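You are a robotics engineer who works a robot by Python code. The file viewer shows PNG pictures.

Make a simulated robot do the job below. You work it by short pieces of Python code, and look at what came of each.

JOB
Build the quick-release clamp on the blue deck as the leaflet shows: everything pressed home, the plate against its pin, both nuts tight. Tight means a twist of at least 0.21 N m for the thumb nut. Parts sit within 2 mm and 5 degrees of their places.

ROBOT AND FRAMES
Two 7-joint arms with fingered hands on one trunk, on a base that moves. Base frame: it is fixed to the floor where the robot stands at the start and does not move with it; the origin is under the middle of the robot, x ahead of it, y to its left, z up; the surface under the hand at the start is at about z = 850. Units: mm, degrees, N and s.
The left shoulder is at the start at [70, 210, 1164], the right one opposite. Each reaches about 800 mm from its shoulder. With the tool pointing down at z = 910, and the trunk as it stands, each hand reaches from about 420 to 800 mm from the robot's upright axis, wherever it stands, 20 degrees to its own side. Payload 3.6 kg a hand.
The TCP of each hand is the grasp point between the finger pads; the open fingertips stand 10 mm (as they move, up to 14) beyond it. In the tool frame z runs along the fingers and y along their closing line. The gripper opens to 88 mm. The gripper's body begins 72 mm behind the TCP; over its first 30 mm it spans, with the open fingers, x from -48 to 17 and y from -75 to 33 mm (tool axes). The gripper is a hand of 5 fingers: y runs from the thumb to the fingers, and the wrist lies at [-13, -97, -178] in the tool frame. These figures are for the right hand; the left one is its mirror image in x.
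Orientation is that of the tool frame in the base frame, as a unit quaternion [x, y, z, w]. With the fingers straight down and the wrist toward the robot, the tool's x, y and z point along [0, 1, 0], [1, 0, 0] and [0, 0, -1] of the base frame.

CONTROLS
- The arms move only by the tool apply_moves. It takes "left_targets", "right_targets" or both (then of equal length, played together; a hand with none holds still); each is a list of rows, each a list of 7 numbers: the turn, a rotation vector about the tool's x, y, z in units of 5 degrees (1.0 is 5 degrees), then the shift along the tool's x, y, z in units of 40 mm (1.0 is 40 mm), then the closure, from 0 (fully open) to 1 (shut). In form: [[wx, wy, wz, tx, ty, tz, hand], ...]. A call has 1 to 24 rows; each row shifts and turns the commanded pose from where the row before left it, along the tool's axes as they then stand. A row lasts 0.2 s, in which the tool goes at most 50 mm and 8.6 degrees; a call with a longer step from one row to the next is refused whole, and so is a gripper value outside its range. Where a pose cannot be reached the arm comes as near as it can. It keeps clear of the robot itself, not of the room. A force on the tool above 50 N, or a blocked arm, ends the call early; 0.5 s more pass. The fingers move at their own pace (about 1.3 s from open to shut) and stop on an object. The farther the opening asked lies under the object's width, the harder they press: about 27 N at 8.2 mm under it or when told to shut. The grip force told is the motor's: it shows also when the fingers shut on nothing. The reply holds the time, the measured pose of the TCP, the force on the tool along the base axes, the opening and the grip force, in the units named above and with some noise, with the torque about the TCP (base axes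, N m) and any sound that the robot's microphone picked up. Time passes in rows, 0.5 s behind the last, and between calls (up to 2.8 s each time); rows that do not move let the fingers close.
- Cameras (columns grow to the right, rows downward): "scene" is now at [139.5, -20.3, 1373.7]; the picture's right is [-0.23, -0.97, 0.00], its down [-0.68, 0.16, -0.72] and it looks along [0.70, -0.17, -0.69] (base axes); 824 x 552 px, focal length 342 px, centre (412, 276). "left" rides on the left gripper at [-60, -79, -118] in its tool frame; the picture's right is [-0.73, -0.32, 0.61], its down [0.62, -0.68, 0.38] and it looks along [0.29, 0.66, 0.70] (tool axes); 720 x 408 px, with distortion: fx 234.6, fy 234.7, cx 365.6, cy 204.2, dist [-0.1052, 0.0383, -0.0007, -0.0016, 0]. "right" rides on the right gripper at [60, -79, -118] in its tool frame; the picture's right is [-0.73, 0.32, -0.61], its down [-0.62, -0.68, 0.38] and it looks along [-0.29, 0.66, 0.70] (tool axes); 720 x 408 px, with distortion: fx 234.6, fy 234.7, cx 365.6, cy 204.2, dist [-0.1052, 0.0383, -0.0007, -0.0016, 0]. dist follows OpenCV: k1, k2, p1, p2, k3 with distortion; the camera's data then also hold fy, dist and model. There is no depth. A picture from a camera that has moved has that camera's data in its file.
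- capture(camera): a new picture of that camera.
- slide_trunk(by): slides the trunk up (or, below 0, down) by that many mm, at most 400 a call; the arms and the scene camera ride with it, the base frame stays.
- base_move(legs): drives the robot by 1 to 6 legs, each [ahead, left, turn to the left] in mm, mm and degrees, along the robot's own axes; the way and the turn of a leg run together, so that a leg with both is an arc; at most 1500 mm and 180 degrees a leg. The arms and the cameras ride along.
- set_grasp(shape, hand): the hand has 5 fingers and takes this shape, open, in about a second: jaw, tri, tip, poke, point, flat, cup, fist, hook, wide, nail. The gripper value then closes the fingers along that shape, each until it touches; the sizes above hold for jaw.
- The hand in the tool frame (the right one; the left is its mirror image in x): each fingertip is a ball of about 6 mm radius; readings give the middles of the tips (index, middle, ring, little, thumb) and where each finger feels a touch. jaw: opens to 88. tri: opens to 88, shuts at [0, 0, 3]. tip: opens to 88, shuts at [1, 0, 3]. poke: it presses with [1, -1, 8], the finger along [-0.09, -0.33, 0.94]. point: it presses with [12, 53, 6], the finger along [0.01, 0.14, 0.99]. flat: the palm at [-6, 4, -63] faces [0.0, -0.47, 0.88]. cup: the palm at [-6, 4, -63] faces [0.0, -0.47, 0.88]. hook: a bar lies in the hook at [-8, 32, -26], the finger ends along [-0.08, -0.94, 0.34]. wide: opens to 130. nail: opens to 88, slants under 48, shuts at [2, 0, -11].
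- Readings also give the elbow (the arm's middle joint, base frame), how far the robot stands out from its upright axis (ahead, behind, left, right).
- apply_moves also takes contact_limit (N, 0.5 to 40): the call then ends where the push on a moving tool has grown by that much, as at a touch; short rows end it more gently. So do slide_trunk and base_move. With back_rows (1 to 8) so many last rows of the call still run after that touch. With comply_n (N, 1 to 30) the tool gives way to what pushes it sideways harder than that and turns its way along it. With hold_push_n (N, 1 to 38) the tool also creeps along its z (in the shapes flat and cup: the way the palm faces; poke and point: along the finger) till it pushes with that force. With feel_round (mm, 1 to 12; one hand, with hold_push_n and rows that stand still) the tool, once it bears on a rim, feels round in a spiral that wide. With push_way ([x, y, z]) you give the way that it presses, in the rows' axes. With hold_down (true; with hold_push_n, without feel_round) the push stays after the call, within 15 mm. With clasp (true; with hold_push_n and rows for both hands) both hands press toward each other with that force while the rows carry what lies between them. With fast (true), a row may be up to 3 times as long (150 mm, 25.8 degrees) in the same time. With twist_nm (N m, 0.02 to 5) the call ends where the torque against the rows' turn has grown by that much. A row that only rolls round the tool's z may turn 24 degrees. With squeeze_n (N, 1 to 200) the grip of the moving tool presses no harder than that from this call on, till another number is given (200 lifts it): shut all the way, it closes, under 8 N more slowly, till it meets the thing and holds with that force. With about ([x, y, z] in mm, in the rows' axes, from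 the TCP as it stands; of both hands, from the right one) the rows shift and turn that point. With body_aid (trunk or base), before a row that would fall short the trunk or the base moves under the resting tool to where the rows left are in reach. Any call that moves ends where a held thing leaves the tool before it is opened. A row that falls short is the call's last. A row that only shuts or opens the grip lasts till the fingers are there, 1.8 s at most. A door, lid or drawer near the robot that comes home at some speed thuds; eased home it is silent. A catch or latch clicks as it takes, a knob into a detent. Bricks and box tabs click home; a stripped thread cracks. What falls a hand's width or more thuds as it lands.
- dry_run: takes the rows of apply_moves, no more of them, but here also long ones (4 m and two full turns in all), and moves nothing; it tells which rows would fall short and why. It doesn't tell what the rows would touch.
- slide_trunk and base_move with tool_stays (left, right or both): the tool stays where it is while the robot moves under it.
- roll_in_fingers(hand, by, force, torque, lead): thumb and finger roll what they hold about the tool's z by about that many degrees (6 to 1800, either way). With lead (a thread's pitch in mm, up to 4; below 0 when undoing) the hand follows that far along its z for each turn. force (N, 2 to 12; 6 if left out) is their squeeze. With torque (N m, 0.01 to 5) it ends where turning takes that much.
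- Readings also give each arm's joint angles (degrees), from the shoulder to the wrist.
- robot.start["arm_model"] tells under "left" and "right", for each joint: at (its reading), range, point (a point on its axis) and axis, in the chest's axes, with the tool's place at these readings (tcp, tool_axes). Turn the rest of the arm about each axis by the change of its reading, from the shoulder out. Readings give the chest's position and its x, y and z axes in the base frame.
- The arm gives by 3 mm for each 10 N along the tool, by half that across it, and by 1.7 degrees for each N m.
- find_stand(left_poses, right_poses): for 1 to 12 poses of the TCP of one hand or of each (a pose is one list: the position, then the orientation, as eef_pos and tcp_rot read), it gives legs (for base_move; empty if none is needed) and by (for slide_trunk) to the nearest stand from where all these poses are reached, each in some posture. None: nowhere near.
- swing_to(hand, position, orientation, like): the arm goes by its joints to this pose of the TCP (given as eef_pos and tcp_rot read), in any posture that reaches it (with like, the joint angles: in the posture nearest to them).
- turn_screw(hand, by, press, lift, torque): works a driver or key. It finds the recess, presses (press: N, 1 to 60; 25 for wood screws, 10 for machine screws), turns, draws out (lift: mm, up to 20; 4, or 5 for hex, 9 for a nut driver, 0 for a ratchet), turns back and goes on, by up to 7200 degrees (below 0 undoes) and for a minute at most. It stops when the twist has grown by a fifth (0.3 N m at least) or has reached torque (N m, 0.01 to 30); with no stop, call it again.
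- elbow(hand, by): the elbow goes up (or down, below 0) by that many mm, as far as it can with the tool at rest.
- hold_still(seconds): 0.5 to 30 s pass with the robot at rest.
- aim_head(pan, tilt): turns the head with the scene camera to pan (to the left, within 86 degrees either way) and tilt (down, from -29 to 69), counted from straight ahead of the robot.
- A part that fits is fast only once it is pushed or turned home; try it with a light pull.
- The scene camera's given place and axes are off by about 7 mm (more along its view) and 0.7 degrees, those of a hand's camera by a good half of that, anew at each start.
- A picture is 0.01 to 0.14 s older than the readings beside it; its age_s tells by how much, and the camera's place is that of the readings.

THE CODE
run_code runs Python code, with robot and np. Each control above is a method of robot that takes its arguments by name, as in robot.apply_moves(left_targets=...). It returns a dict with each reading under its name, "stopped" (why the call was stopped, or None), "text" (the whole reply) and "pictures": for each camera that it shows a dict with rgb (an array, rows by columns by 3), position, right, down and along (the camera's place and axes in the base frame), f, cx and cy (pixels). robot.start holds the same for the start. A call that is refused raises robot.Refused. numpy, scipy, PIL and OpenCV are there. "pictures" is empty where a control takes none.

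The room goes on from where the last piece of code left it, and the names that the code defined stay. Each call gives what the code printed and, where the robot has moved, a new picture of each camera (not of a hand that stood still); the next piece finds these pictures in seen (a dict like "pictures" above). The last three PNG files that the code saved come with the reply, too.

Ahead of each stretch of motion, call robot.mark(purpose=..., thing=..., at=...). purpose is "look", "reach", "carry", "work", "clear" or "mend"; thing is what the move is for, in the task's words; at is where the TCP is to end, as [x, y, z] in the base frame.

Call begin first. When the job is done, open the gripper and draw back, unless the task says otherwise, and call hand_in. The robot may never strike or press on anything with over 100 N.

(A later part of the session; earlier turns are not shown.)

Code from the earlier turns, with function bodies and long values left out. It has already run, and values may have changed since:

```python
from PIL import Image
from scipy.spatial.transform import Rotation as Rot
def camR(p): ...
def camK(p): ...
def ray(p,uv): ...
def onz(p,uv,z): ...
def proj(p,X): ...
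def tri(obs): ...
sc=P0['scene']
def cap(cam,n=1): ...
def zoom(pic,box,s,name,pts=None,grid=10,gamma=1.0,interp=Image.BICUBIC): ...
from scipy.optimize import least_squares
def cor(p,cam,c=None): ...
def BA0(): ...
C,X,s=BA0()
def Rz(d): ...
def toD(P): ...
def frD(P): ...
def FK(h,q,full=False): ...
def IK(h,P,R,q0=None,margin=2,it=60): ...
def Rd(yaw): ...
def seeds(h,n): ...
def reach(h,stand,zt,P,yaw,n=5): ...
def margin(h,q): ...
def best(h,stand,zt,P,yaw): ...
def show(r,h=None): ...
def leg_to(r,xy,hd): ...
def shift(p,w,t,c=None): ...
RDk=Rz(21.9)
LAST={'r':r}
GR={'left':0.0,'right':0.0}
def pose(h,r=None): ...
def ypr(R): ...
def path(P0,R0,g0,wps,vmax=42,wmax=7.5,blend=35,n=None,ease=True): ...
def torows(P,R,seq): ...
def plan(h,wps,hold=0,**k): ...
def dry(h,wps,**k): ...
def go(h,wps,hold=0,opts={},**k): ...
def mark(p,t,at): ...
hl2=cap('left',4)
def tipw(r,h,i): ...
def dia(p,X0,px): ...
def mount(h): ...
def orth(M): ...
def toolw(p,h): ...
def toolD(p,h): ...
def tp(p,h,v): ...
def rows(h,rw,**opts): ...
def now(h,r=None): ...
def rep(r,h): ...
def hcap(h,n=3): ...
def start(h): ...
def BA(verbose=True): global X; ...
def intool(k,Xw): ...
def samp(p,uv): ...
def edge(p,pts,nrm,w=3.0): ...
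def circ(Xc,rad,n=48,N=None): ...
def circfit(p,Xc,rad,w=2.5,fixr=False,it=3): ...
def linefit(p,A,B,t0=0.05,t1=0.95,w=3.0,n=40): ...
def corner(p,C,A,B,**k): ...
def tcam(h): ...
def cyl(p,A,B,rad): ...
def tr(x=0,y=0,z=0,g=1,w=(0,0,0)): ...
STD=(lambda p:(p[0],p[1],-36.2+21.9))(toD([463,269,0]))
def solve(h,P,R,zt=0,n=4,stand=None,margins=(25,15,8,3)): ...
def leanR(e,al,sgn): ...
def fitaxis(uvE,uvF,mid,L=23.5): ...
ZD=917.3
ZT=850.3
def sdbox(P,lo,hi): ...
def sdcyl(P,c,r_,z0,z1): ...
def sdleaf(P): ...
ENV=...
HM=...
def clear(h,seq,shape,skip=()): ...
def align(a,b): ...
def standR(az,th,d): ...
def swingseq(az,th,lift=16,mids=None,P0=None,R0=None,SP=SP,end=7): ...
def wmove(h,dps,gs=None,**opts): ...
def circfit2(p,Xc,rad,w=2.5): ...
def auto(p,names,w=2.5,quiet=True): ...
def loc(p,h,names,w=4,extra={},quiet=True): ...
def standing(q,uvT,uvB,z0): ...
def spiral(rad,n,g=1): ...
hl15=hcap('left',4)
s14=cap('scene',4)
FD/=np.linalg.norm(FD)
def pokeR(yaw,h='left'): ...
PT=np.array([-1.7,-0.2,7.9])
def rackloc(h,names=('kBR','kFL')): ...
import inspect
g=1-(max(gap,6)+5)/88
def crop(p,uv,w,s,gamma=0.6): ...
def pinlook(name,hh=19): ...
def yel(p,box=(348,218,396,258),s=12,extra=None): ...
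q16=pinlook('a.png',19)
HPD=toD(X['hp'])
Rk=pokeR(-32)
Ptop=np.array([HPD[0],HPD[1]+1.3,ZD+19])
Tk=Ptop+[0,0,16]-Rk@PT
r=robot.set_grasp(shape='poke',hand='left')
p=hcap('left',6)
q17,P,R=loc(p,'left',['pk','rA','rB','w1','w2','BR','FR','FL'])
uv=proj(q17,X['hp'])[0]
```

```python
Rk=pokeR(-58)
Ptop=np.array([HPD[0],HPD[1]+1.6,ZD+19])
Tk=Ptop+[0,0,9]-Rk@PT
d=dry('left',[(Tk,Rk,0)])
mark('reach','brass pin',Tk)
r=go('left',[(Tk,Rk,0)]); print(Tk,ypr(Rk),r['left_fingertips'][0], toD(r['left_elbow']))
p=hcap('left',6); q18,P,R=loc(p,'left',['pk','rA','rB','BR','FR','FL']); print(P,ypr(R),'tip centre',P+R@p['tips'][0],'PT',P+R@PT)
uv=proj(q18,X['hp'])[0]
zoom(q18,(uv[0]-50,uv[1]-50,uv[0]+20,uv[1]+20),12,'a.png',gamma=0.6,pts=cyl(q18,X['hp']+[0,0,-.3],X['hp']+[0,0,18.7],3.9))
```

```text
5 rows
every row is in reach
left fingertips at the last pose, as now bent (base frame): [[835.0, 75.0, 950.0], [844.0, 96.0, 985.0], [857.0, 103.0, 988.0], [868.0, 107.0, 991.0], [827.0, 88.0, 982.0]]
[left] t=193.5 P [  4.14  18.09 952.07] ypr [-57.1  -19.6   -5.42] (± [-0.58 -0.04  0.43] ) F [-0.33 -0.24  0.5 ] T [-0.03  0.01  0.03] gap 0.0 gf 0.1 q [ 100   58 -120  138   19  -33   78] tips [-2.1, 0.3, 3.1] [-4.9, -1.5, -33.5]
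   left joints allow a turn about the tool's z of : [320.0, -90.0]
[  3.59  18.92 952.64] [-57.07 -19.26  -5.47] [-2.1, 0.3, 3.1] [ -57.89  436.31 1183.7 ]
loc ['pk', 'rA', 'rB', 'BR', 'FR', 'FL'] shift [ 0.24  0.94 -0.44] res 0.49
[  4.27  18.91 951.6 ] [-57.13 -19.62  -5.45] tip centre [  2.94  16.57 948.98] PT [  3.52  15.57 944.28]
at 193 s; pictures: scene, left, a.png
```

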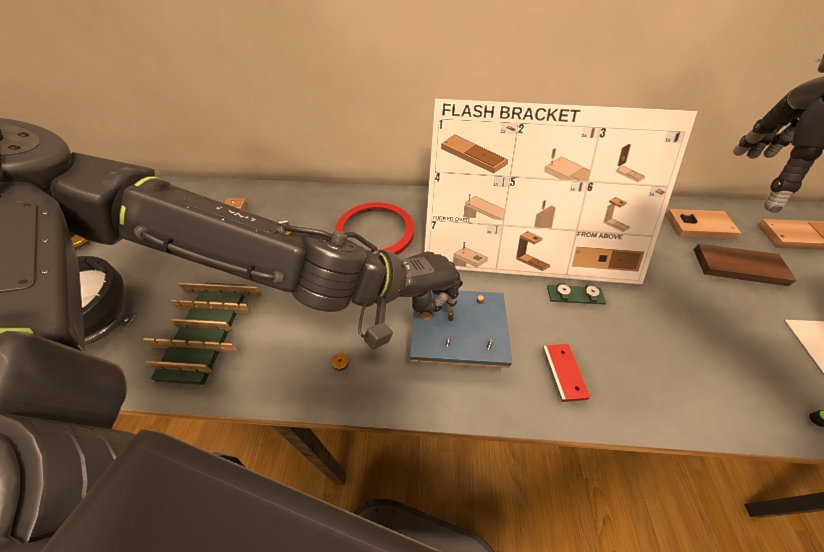

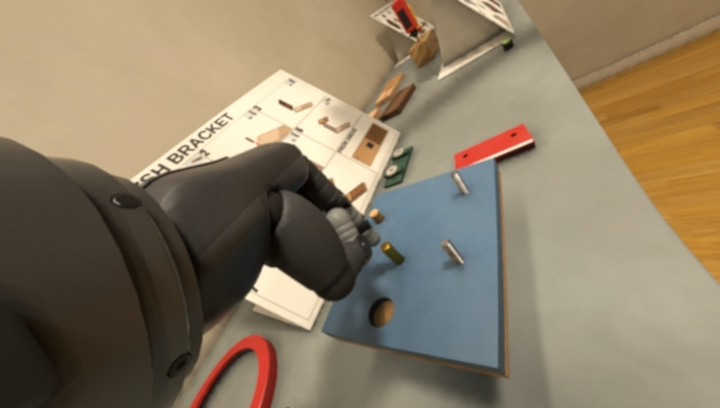

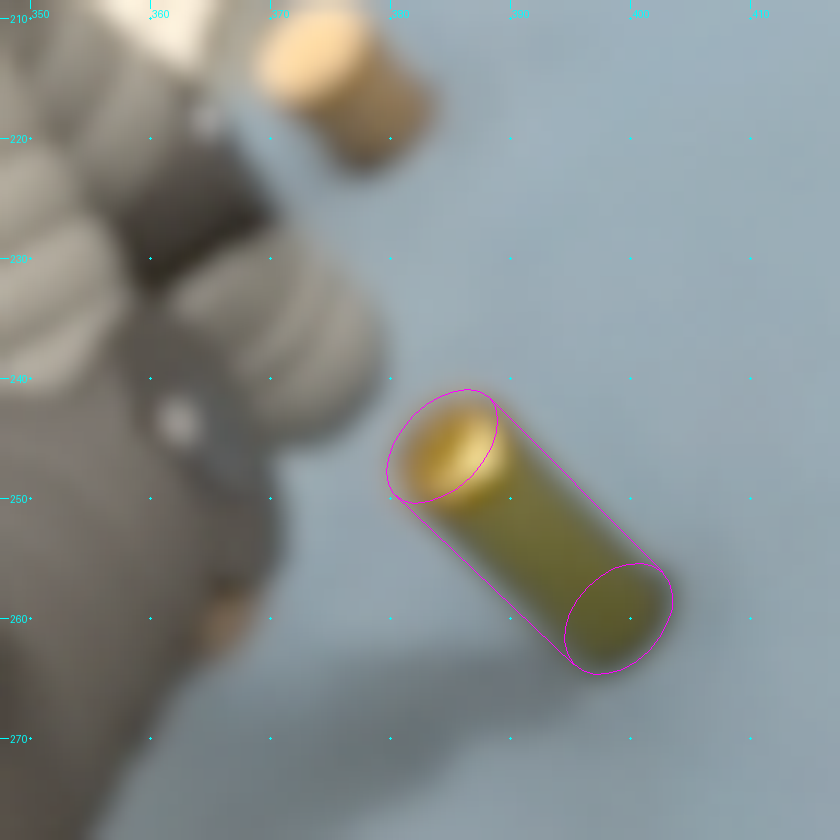

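```python
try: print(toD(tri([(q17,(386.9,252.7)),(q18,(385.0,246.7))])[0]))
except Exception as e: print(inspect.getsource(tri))
mark('work','brass pin',[3.8,17.3,935])
r=wmove('left',[[-0.1,-0.5,-3],[-0.2,-0.9,-6],[-0.2,-1.0,-7.3],[-0.2,-1.8,-7.6],[-0.2,-2.3,-8]])
p=hcap('left',6); q19,P,R=loc(p,'left',['pk','rA','rB','BR','FR','FL']); print(P,ypr(R),'tip centre',P+R@p['tips'][0],'PT',P+R@PT)
uv=proj(q19,X['hp'])[0]
zoom(q19,(uv[0]-50,uv[1]-50,uv[0]+20,uv[1]+20),12,'a.png',gamma=0.6,pts=cyl(q19,X['hp']+[0,0,-.3],X['hp']+[0,0,18.7],3.9))
```

```text
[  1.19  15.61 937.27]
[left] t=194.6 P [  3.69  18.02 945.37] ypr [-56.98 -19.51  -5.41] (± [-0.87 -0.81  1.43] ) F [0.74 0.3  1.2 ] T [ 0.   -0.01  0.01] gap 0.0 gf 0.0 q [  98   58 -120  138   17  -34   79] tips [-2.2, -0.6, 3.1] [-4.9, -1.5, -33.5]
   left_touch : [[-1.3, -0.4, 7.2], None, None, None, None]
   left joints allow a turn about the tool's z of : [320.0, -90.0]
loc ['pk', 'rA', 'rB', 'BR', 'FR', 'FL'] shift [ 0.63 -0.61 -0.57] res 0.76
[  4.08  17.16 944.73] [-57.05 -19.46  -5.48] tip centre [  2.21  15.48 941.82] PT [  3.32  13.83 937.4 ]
at 195 s; pictures: scene, left, a.png
```

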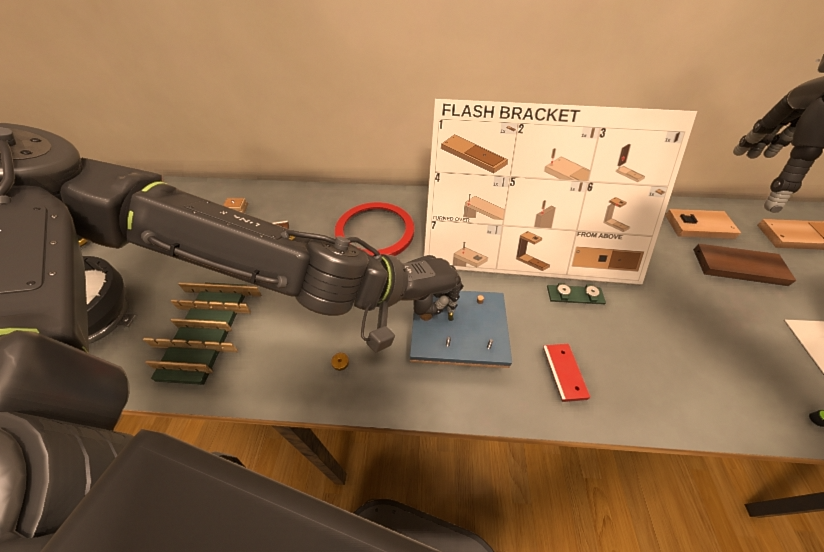

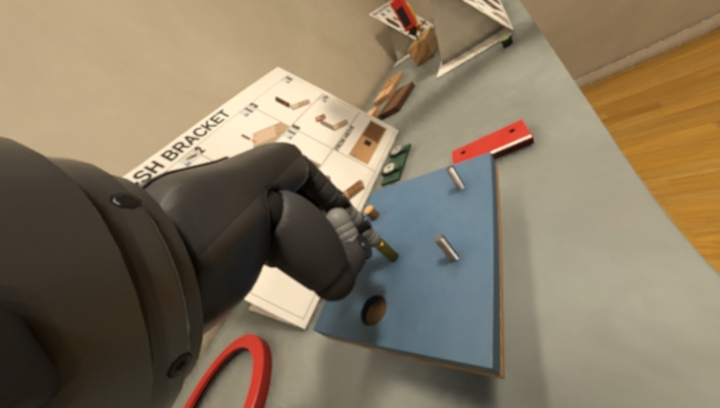

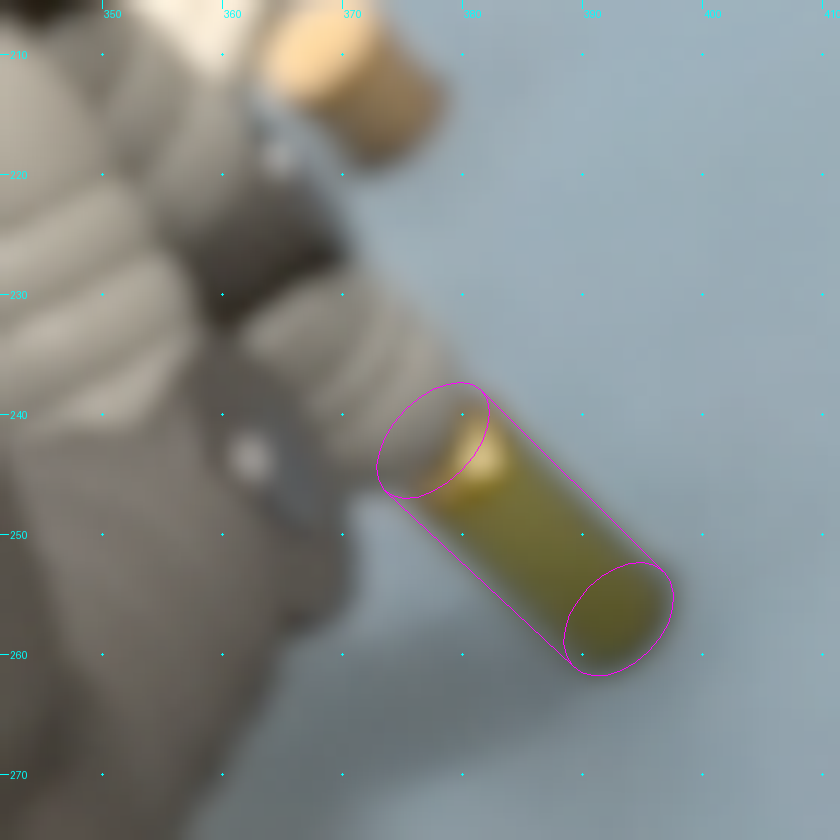

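```python
r=wmove('left',[[0.1,-0.2,-1.0],[0.4,-0.8,-1.6]])
r=rows('left',[tr(g=0)]*10,hold_push_n=32)
print(r['text'][:300])
p=hcap('left',6); q19,P,R=loc(p,'left',['pk','rA','rB','BR','FR']); print(P,ypr(R),'tip centre',P+R@p['tips'][0],'PT',P+R@PT)
uv=proj(q19,X['hp'])[0]
zoom(q19,(uv[0]-50,uv[1]-50,uv[0]+20,uv[1]+20),12,'a.png',gamma=0.6,pts=cyl(q19,X['hp']+[0,0,-.3],X['hp']+[0,0,9.7],3.9))
```

```text
[left] t=195.3 P [  3.5   16.23 944.59] ypr [-57.08 -19.54  -5.45] (± [ 0.28 -0.36  1.21] ) F [0.76 0.52 3.5 ] T [0.02 0.02 0.01] gap 0.0 gf 0.2 q [  97   57 -120  138   17  -34   79] tips [-2.2, -0.6, 3.1] [-4.9, -1.5, -33.5]
   left_touch : [[-0.6, -0.5, 5.9], None, None, None, None]
   left joints allow a turn about the tool's z of : [320.0, -90.0]
[left] t=197.7 P [  4.06  14.52 932.8 ] ypr [-57.32 -20.06  -5.49] (± [-0.27 -0.26  0.9 ] ) F [ 2.53  0.15 31.2 ] T [-0.08 -0.02  0.  ] gap 0.0 gf 0.0 q [  94   57 -119  136   14  -33   80] tips [-1.9, 1.2, 2.8] [-4.9, -1.5, -33.5]
   left_mean force : [1.28, -0.36, 21.24]
   left_touch : [[-1.3, 0.0, 5.3], None, None, None, None]
   right_mean force : [-0.07, 0.15, 0.11]
   left joints allow a turn about the tool's z of : [310.0, -50.0]
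   heard : snap
time_s: 197.7
left_eef_pos: [834.2, 75.5, 933.7]
left_tcp_rot: [0.98, 0.084, -0.03, 0.178]
left_force: [2.4, -0.8, 31.2]
left_mean force: [1.28, -0.36, 21.24]
left_torque: [-0.08, 0.01, 0.0]
left_finger_gap: 0.0
left_grasp_force: 0.0
left_shape: poke
left_fingertips: [[-1.9, 1.2, 2.8], [7.8, -2.6, -
loc ['pk', 'rA', 'rB', 'BR', 'FR'] shift [-0.19 -0.09  0.04] res 0.42
[  3.85  14.41 932.82] [-57.3  -20.04  -5.55] tip centre [  3.12  11.55 930.79] PT [  3.11  11.03 925.52]
at 198 s; pictures: scene, left, a.png
```

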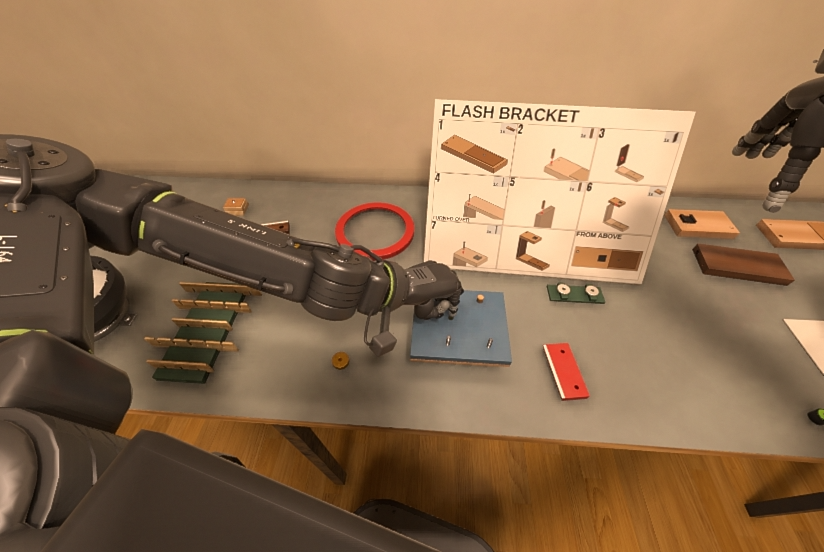

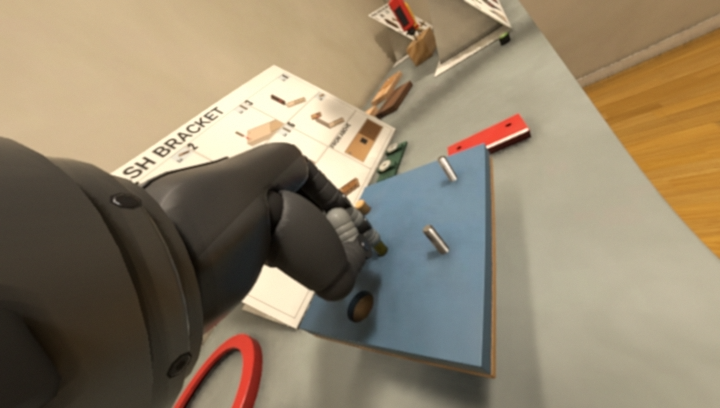

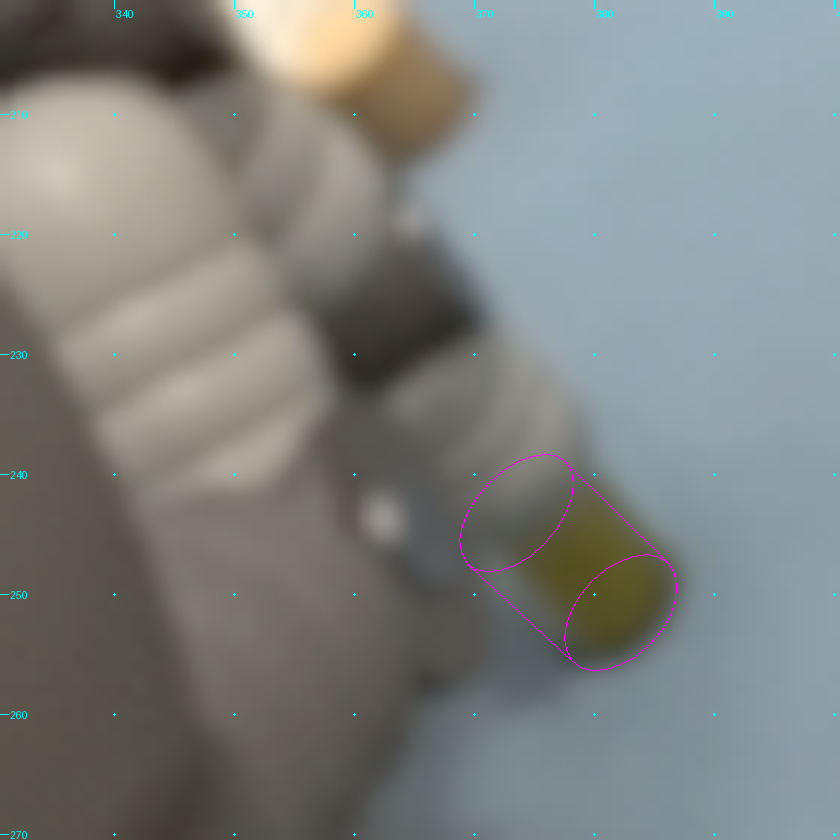

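```python
mark('clear','brass pin',[4,20,965])
r=wmove('left',[[0,0,10],[0,2,28],[0,6,44]])
for n in ['sc','s1','s2','s3','hr','hr1','hl','hl1']:
    p=globals()[n]; print(n,p['rgb'].shape,toD(np.array(p['position'])))
W=Image.new('RGB',(824*2,552*2))
for i,n in enumerate(['sc','s1','s2','hr1']): W.paste(Image.fromarray(globals()[n]['rgb']),((i%2)*824,(i//2)*552))
W.save('a.png')
```

```text
[left] t=198.8 P [  5.46  21.34 965.68] ypr [-57.1  -19.3   -5.62] (± [-0.53 -0.26  0.92] ) F [-0.19  0.46 -0.5 ] T [ 0.03 -0.02  0.01] gap 0.0 gf 0.1 q [ 102   59 -120  139   24  -33   75] tips [-2.1, -0.5, 1.9] [-4.9, -2.7, -34.1]
   left joints allow a turn about the tool's z of : [310.0, -30.0]
sc (552, 824, 3) [-605.05 -333.74 1373.7 ]
s1 (552, 824, 3) [-597.92 -356.85 1387.7 ]
s2 (552, 824, 3) [-637.7  -310.44 1346.5 ]
s3 (552, 824, 3) [-280.37   48.98 1364.3 ]
hr (408, 720, 3) [ -18.37 -203.3  1282.6 ]
hr1 (408, 720, 3) [ -16.99 -201.89 1283.2 ]
hl (408, 720, 3) [-378.56  -61.2  1273.  ]
hl1 (408, 720, 3) [  59.25   89.15 1272.2 ]
at 199 s; pictures: scene, left, a.png
```

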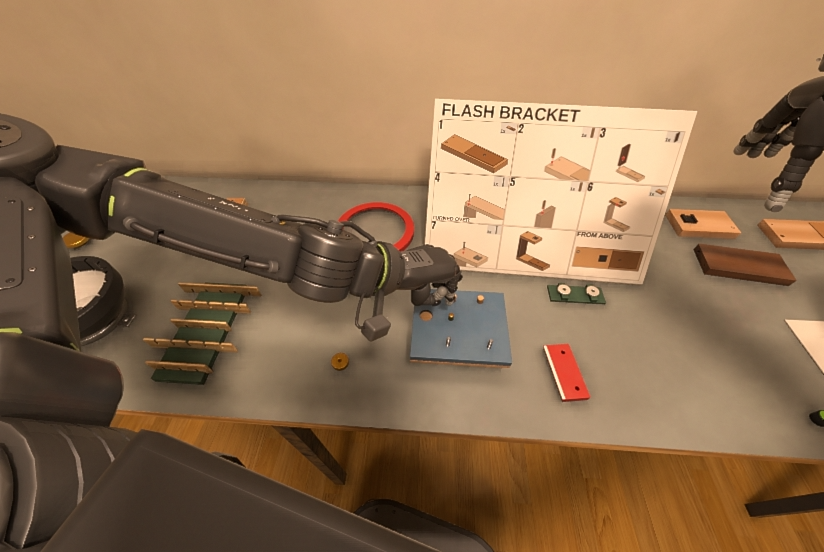

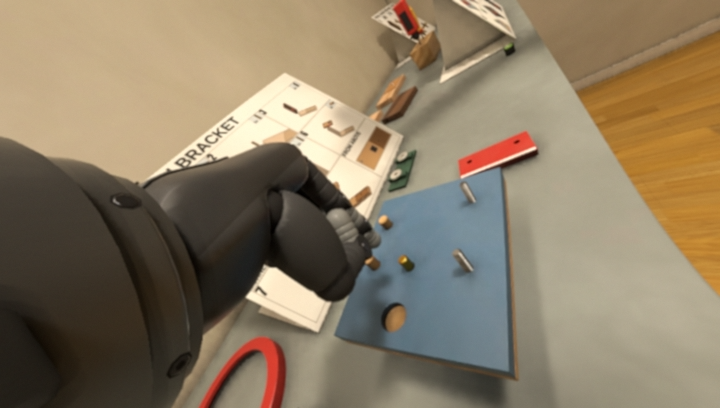

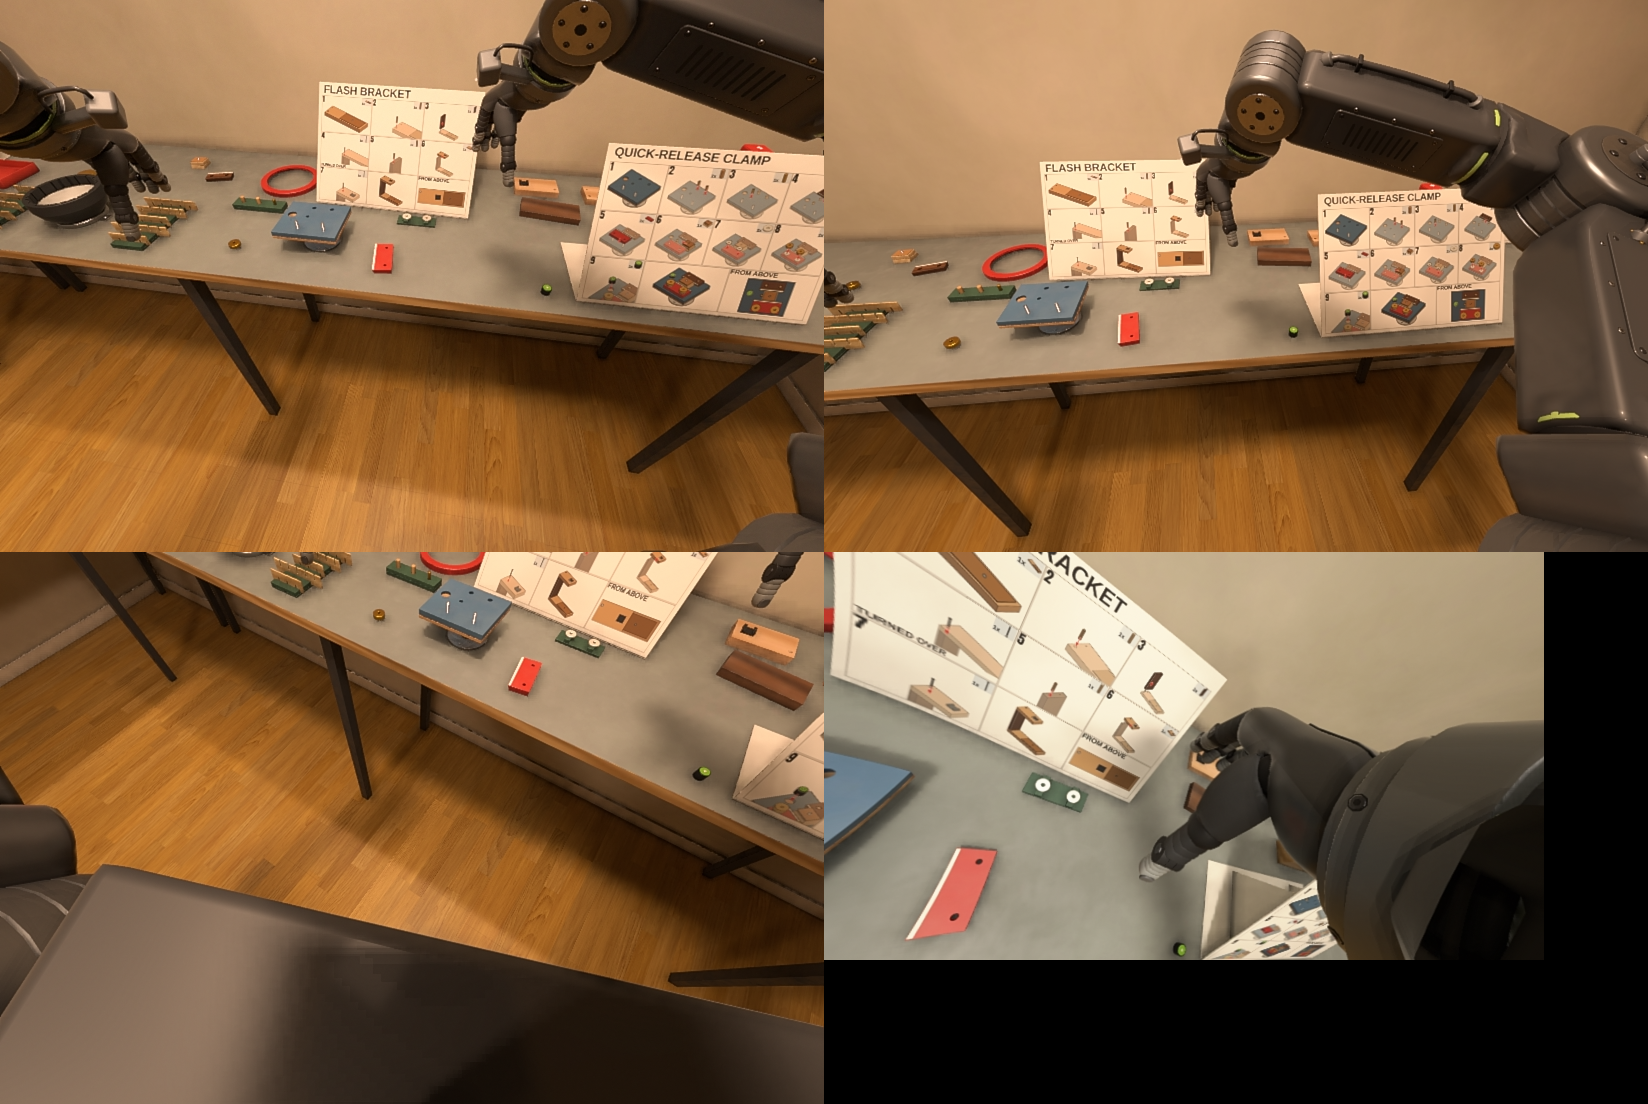

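```python
zoom(sc,(570,140,824,330),7,'a.png',grid=0,interp=Image.LANCZOS)
best=[]
for n,v in list(globals().items()):
    if isinstance(v,dict) and 'rgb' in v and 'position' in v:
        try:
            c=(X['bA']-np.array(v['position']))@camR(v).T; uv=proj(v,X['bA'])[0]; H,Wd=v['rgb'].shape[:2]
            if c[2]>0 and 0<uv[0]<Wd and 0<uv[1]<H and abs(c[0]/c[2])<2.2: best.append((round(v['f']/c[2],2),n,uv))
        except Exception as e: pass
best.sort(key=lambda x:-x[0]); print(best)
```

```text
[(np.float64(1.32), 'hl16', array([216.11, 386.2 ])), (np.float64(1.14), 'hl15', array([255.6, 371.1])), (np.float64(0.93), 'hl4', array([232.  , 318.35])), (np.float64(0.93), 'hl5', array([209.8 , 349.33])), (np.float64(0.93), 'hl6', array([210.01, 351.47])), (np.float64(0.92), 'hl3', array([231.53, 319.23])), (np.float64(0.92), 'c', array([231.53, 319.23])), (np.float64(0.84), 'hl2', array([265.36, 323.21])), (np.float64(0.52), 'hl1', array([342.91, 366.85])), (np.float64(0.52), 'p', array([342.91, 366.85])), (np.float64(0.47), 's', array([252.76, 233.33])), (np.float64(0.47), 's3', array([252.78, 233.77])), (np.float64(0.47), 's4', array([253.42, 234.38])), (np.float64(0.47), 's5', array([253.42, 234.38])), (np.float64(0.47), 's6', array([253.44, 234.37])), (np.float64(0.47), 's7', array([253.35, 234.38])), (np.float64(0.47), 's8', array([253.34, 234.42])), (np.float64(0.47), 's9', array([253.03, 234.64])), (np.float64(0.47), 's10', array([252.62, 233.85])), (np.float64(0.47), 's11', array([253.26, 234.72])), (np.float64(0.47), 's12', array([253.41, 234.83])), (np.float64(0.47), 's13', array([252.72, 233.62])), (np.float64(0.47), 'q2', array([258.23, 226.99])), (np.float64(0.47), 's14', array([252.89, 233.42])), (np.float64(0.47), 'pS', array([253.29, 234.66])), (np.float64(0.47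), 'pS2', array([253.13, 234.67])), (np.float64(0.46), 'qS', array([258.77, 228.35])), (np.float64(0.46), 'qS2', array([258.62, 228.36])), (np.float64(0.38), 's1', array([ 87.45, 276.33])), (np.float64(0.38), 's1c', array([ 93.18, 271.73])), (np.float64(0.33), 'sc', array([205.55, 181.63])), (np.float64(0.33), 'scc', array([209.91, 177.26])), (np.float64(0.28), 'v', array([323.22, 145.03])), (np.float64(0.28), 'hl', array([323.18, 144.92])), (np.float64(0.28), 'hlc', array([323.26, 143.58])), (np.float64(0.18), 'sk', array([432.03, 379.22])), (np.float64(0.17), 'TC', array([287.31, 343.77]))]
at 199 s; pictures: a.png
```

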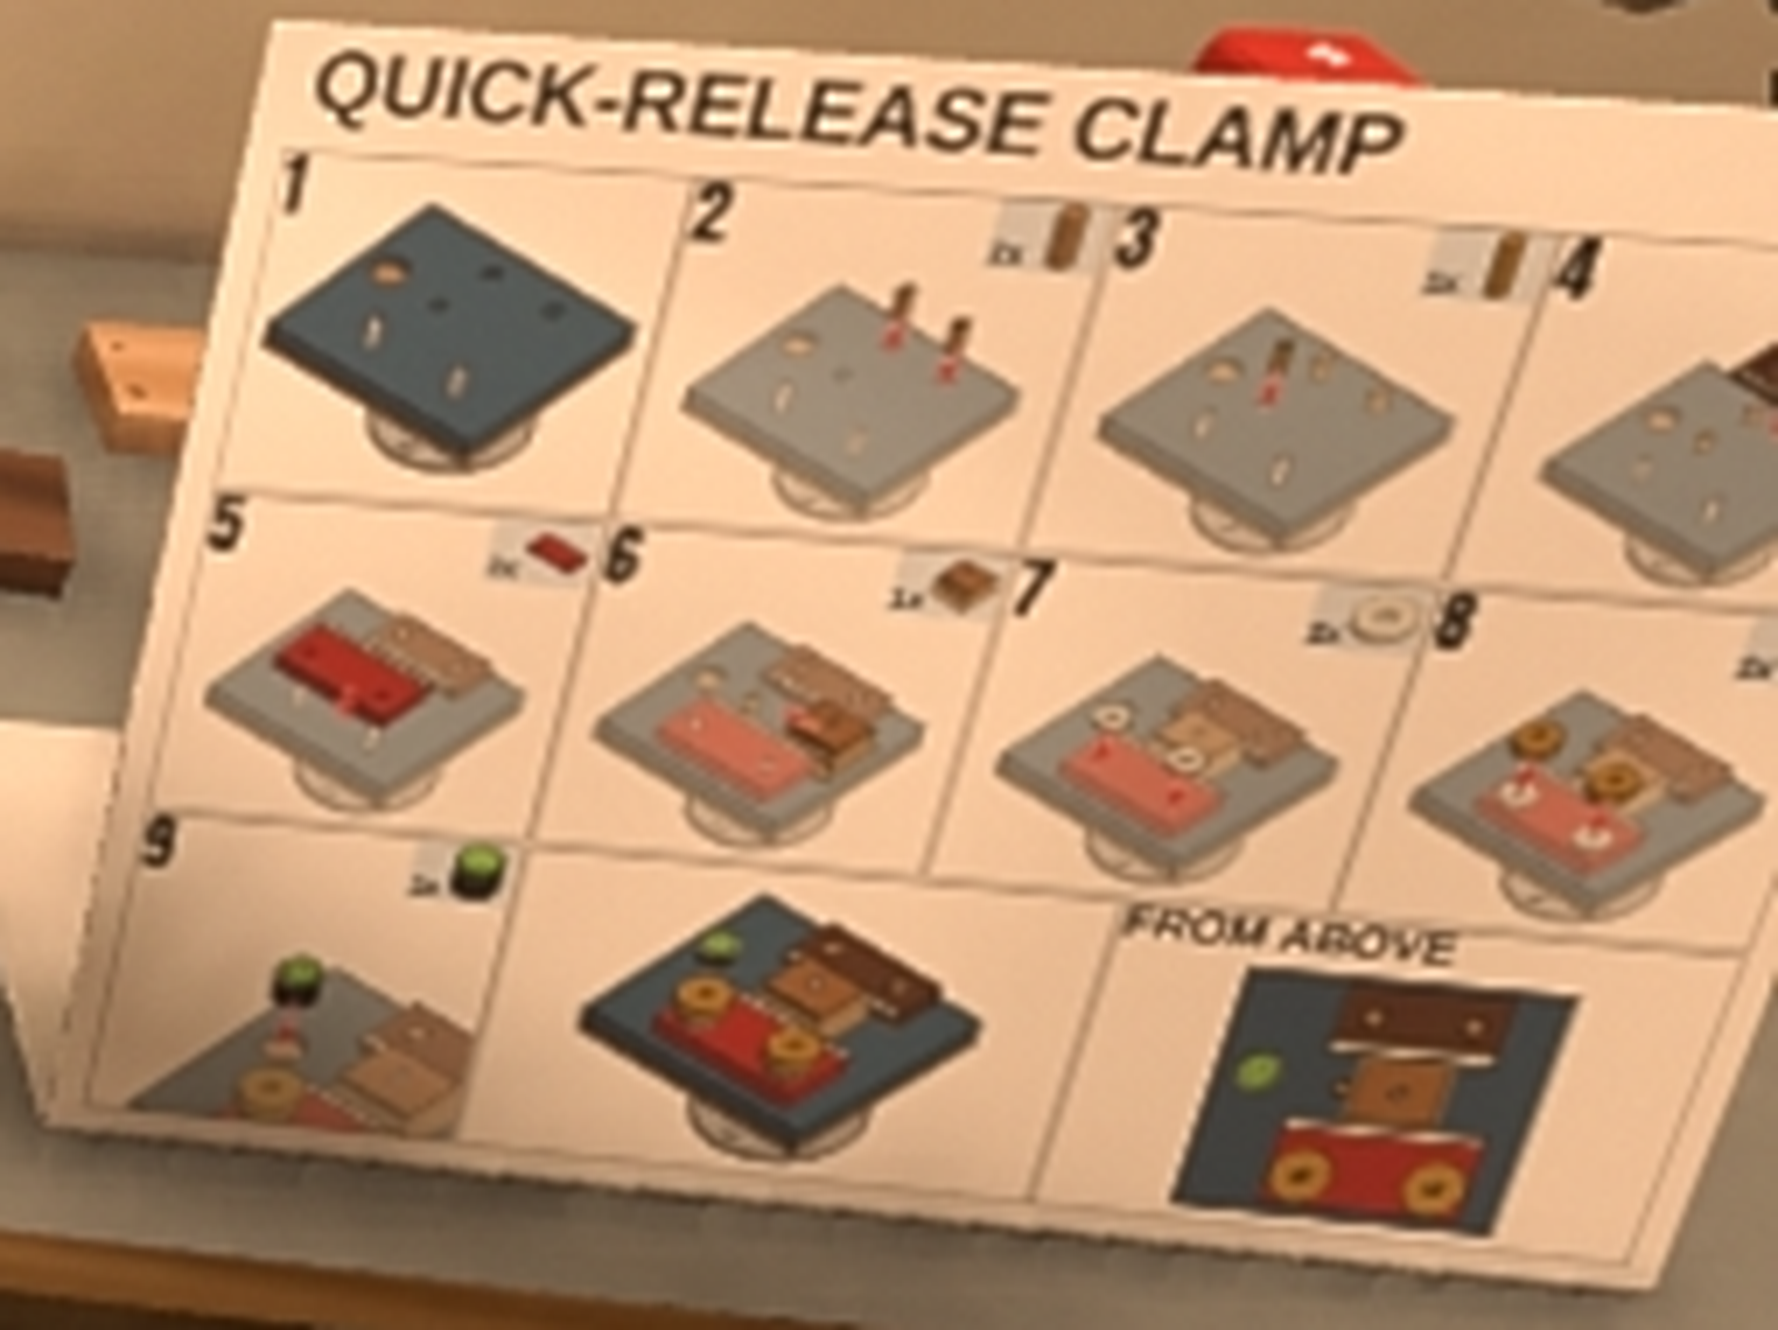

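```python
def crop2(p,c,w,h,s,gamma=0.7):
    rgb=(255*(p['rgb']/255.)**gamma).astype(np.uint8); u,v=int(c[0]),int(c[1])
    return Image.fromarray(rgb).crop((u-w,v-h,u+w,v+h)).resize((2*w*s,2*h*s),Image.BICUBIC)
W=Image.new('RGB',(1680,1200))
for i,n in enumerate(['hl15','hl5','hl3','hl2']):
    p=cor(globals()[n],'left'); uv=proj(p,(X['bA']+X['pl'])/2)[0]; print(n,toD(p['position']),uv)
    W.paste(crop2(p,uv,84,60,5),((i%2)*840,(i//2)*600))
W.save('a.png')
p=cor(s14,'scene'); zoom(p,(175,185,285,260),12,'b.png',gamma=0.8)
```

```text
hl15 [  69.6   245.64 1000.45] [218.61 367.04]
hl5 [ 11.99 183.23 991.96] [183.77 343.46]
hl3 [ 10.65 227.06 994.76] [203.81 316.19]
hl2 [  14.82  227.12 1035.76] [236.69 319.98]
at 199 s; pictures: a.png, b.png
```

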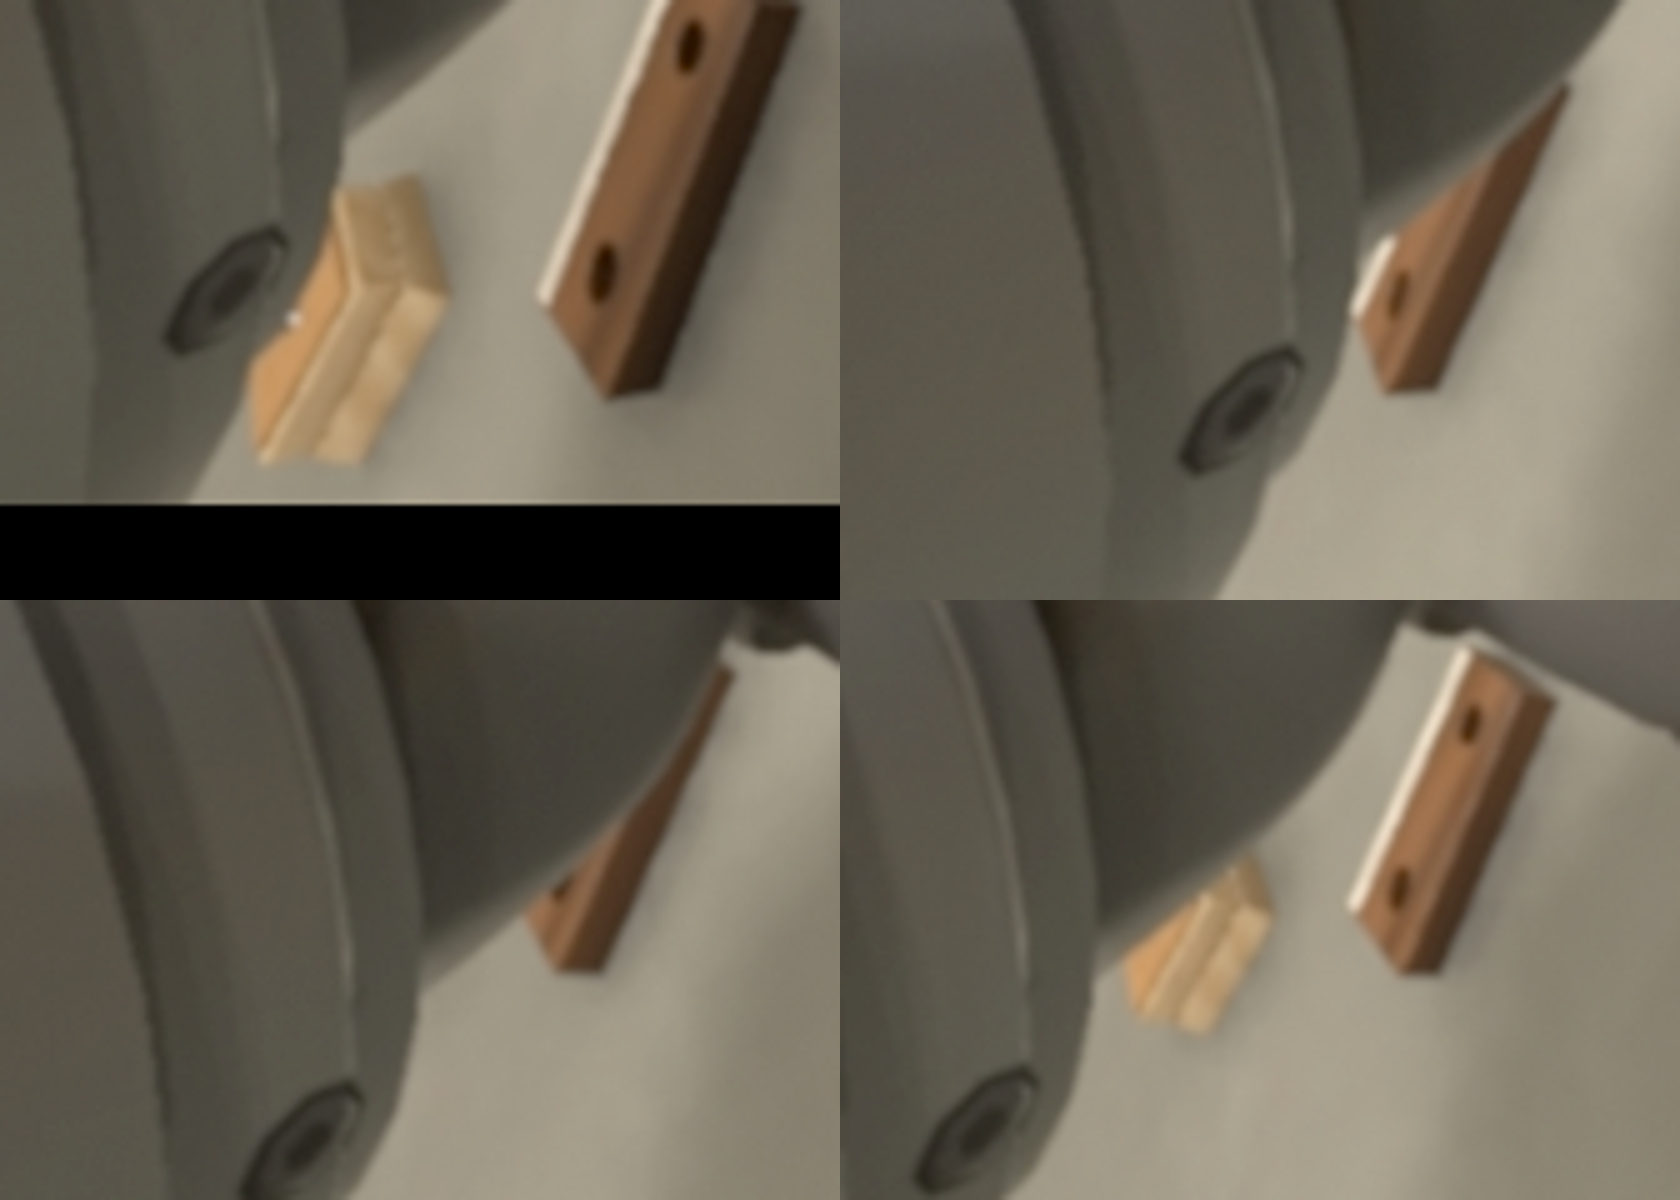

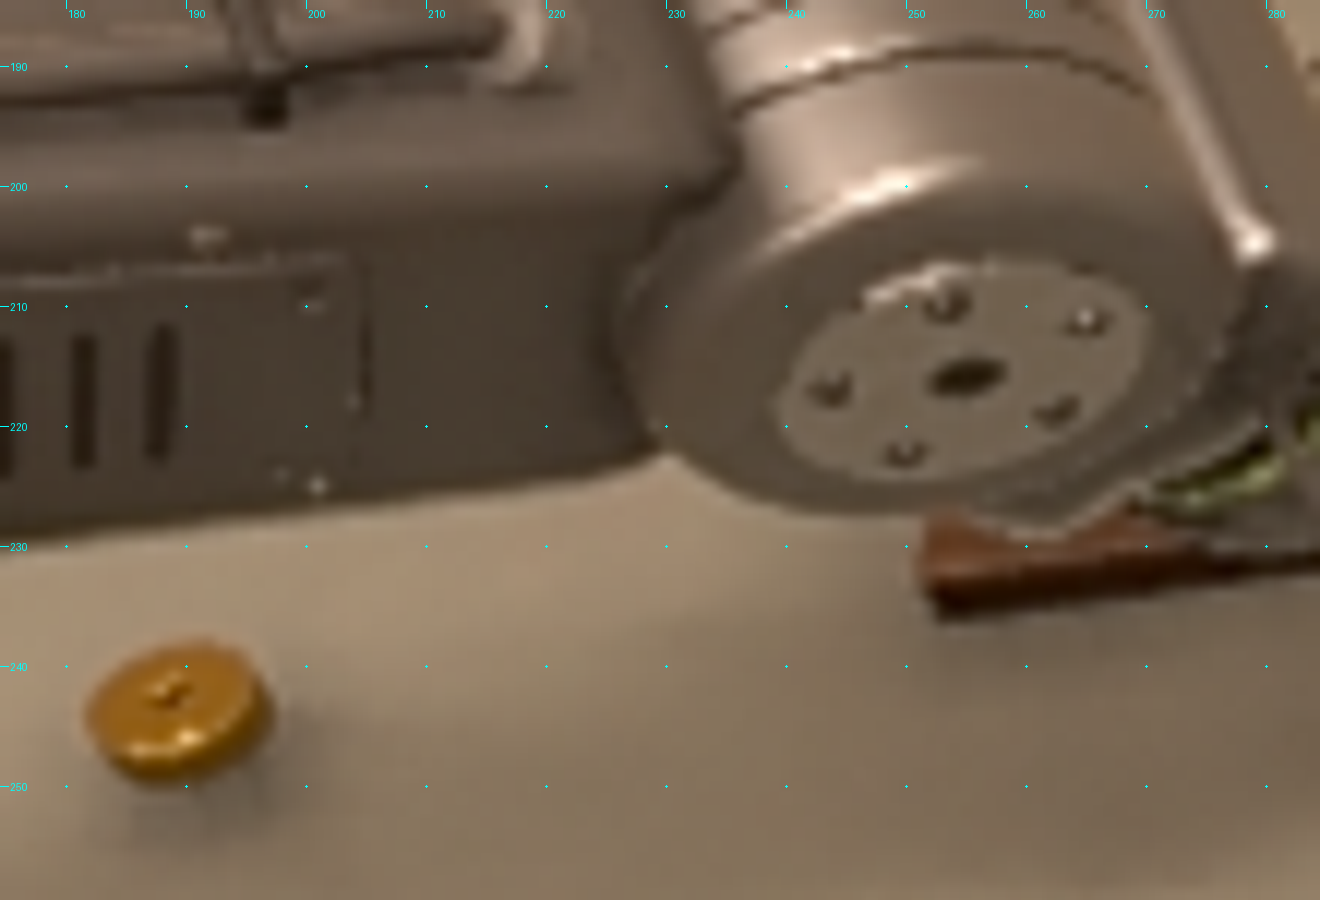

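```python
def jawpts(x):
    a,b,th,L,Wb,Wl,Wi,H,hs=x
    u=np.array([np.cos(np.radians(th)),np.sin(np.radians(th)),0]); v=np.array([-u[1],u[0],0]); c=np.array([a,b,ZT]); z=np.array([0,0,1.])
    return {'nLt':c-Wb*u+L/2*v+H*z,'nLb':c-Wb*u+L/2*v,'nRt':c-Wb*u-L/2*v+H*z,'nRb':c-Wb*u-L/2*v,'lL':c+Wl*u+L/2*v+H*z,'lR':c+Wl*u-L/2*v+H*z,'iL':c+Wi*u+L/2*v+H*z,'A':c+hs/2*v+H*z,'B':c-hs/2*v+H*z}
O=[(cor(hl15,'left'),{'nLt':(255.1,386.5),'nLb':(265.9,384.1),'lL':(240.9,365.5),'iL':(243.5,368.1),'A':(253.9,361.1),'B':(271.5,315.9),'nRb':(293.5,308.1)}),
   (cor(hl2,'left'),{'nLt':(264.1,333.5),'nLb':(271.5,332.9),'lL':(253.1,320.1),'A':(263.5,315.9),'B':(277.5,283.1),'nRt':(288.9,276.5),'nRb':(294.9,278.5),'lR':(276.1,268.1)})]
def f(x):
    M=jawpts(x[:9]); return np.r_[np.concatenate([(proj(p,frD(M[k]))[0]-uv+x[9+2*i:11+2*i]) for i,(p,o) in enumerate(O) for k,uv in o.items()]),(x[8]-44)*3,x[9:]*0.7]
so=least_squares(f,[238,401,17,76,15,15,11,12,44,0,0,0,0]); print(so.x,np.abs(so.fun).max()); BJ=so.x[:9]
print(robot.start['arm_model']['left']['range'])
th=BJ[2]
for yaw,P in [(th+90,[BJ[0],BJ[1],862]),(th-90,[BJ[0],BJ[1],862]),(-90,[39,-11,936]),(90,[39,-11,936])]:
    m,qq_,d=solve('left',P,Rd(yaw)); print(round(yaw),m,None if qq_ is None else np.round(qq_),d)
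print(HM.keys(),ENV.keys())
```

```text
[240.42 402.51  16.99  72.71  15.28  18.46  13.48  10.76  44.     0.12  -0.09  -0.31   0.32] 1.0702819860183723
[[-66.0, 170.0], [-23.0, 147.0], [-147.0, 147.0], [2.0, 144.0], [-164.0, 164.0], [-81.0, 81.0], [-172.0, 172.0]]
107 -1 None 569.7220290770291
-73 8 [  82.   53. -117.   30.  156.  -72.  -98.] 593.4706823427755
-90 25 [ 107.   39. -121.  112.  105.  -30.  -14.] 384.99924907505505
90 -1 None 478.7542139244498
dict_keys(['nail', 'tip', 'tri']) dict_keys(['table', 'deck', 's1', 's2', 'rack', 'pin', 'nut1', 'leaf', 'ring', 'slats', 'wall', 'red', 'wash', 'leaf2', 'bowl', 'dow2'])
at 199 s; pictures: none, as the robot has not moved
```

```python
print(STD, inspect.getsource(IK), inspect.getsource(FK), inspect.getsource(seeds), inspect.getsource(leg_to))
import time
t=time.time()
for zt in [-60,0,60,120,180,235]:
    out=[]
    for yaw,P in [(th+90,[BJ[0],BJ[1],862]),(th-90,[BJ[0],BJ[1],862]),(-90,[39,-11,936]),(90,[39,-11,936])]:
        m,qq_,d=solve('left',P,Rd(yaw),zt=zt); out.append((m,None if qq_ is None else np.round(qq_).astype(int).tolist(),round(d)))
    print(zt,out)
print(time.time()-t)
def PB(P,R): return [float(x) for x in np.r_[frD(P),Rot.from_matrix(RDk.T@R).as_quat()]]
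for ya,yb in [(th+90,-90),(th-90,90),(th,180),(th+180,0)]:
    fs=robot.find_stand(left_poses=[PB([BJ[0],BJ[1],862],Rd(ya)),PB([39,-11,936],Rd(yb))]); print(ya,yb,fs['text'] if fs else None)
```

```text
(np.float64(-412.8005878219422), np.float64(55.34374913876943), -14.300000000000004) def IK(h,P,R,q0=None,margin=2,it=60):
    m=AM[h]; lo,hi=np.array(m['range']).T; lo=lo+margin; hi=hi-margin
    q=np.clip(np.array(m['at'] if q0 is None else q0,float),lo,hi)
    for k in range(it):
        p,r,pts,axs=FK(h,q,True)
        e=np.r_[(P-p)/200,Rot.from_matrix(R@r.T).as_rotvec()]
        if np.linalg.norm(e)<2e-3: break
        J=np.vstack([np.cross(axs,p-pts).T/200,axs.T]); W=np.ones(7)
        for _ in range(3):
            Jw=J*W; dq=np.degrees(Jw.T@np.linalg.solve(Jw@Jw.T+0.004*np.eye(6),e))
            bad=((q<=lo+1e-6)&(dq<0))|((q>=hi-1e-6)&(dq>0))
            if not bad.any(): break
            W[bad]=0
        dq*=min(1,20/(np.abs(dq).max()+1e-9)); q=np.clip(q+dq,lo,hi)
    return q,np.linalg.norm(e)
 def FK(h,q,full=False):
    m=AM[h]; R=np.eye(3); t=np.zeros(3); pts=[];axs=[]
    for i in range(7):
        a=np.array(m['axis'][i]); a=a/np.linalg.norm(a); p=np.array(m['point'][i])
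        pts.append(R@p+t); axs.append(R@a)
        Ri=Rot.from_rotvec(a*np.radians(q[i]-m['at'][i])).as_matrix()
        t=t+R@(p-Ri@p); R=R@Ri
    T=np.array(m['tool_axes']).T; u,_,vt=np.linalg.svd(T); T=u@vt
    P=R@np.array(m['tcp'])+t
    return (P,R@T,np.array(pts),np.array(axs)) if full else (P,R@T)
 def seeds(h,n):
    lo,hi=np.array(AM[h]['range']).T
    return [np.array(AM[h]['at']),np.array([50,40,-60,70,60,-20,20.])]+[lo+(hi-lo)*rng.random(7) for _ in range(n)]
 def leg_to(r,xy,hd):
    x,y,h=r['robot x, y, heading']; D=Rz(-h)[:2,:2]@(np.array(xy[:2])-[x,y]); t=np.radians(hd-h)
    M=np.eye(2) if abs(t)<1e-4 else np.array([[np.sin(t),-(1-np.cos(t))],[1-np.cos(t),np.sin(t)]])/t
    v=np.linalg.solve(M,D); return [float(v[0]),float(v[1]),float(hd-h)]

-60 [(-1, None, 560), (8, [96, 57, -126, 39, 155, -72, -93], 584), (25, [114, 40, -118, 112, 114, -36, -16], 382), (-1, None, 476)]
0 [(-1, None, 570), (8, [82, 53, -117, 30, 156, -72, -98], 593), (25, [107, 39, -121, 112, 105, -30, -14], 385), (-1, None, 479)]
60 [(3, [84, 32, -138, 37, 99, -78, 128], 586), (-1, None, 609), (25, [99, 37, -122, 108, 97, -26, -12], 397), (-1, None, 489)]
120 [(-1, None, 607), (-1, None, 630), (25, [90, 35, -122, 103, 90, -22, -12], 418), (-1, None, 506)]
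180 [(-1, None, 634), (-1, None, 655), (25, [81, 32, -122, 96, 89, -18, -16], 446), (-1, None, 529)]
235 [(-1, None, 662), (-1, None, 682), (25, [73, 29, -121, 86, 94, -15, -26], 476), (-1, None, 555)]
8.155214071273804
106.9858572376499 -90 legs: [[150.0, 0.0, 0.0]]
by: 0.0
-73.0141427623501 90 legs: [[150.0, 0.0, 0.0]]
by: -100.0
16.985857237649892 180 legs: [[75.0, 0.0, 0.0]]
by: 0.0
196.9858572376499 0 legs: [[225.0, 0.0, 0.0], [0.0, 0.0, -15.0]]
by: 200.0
at 199 s; pictures: scene
```

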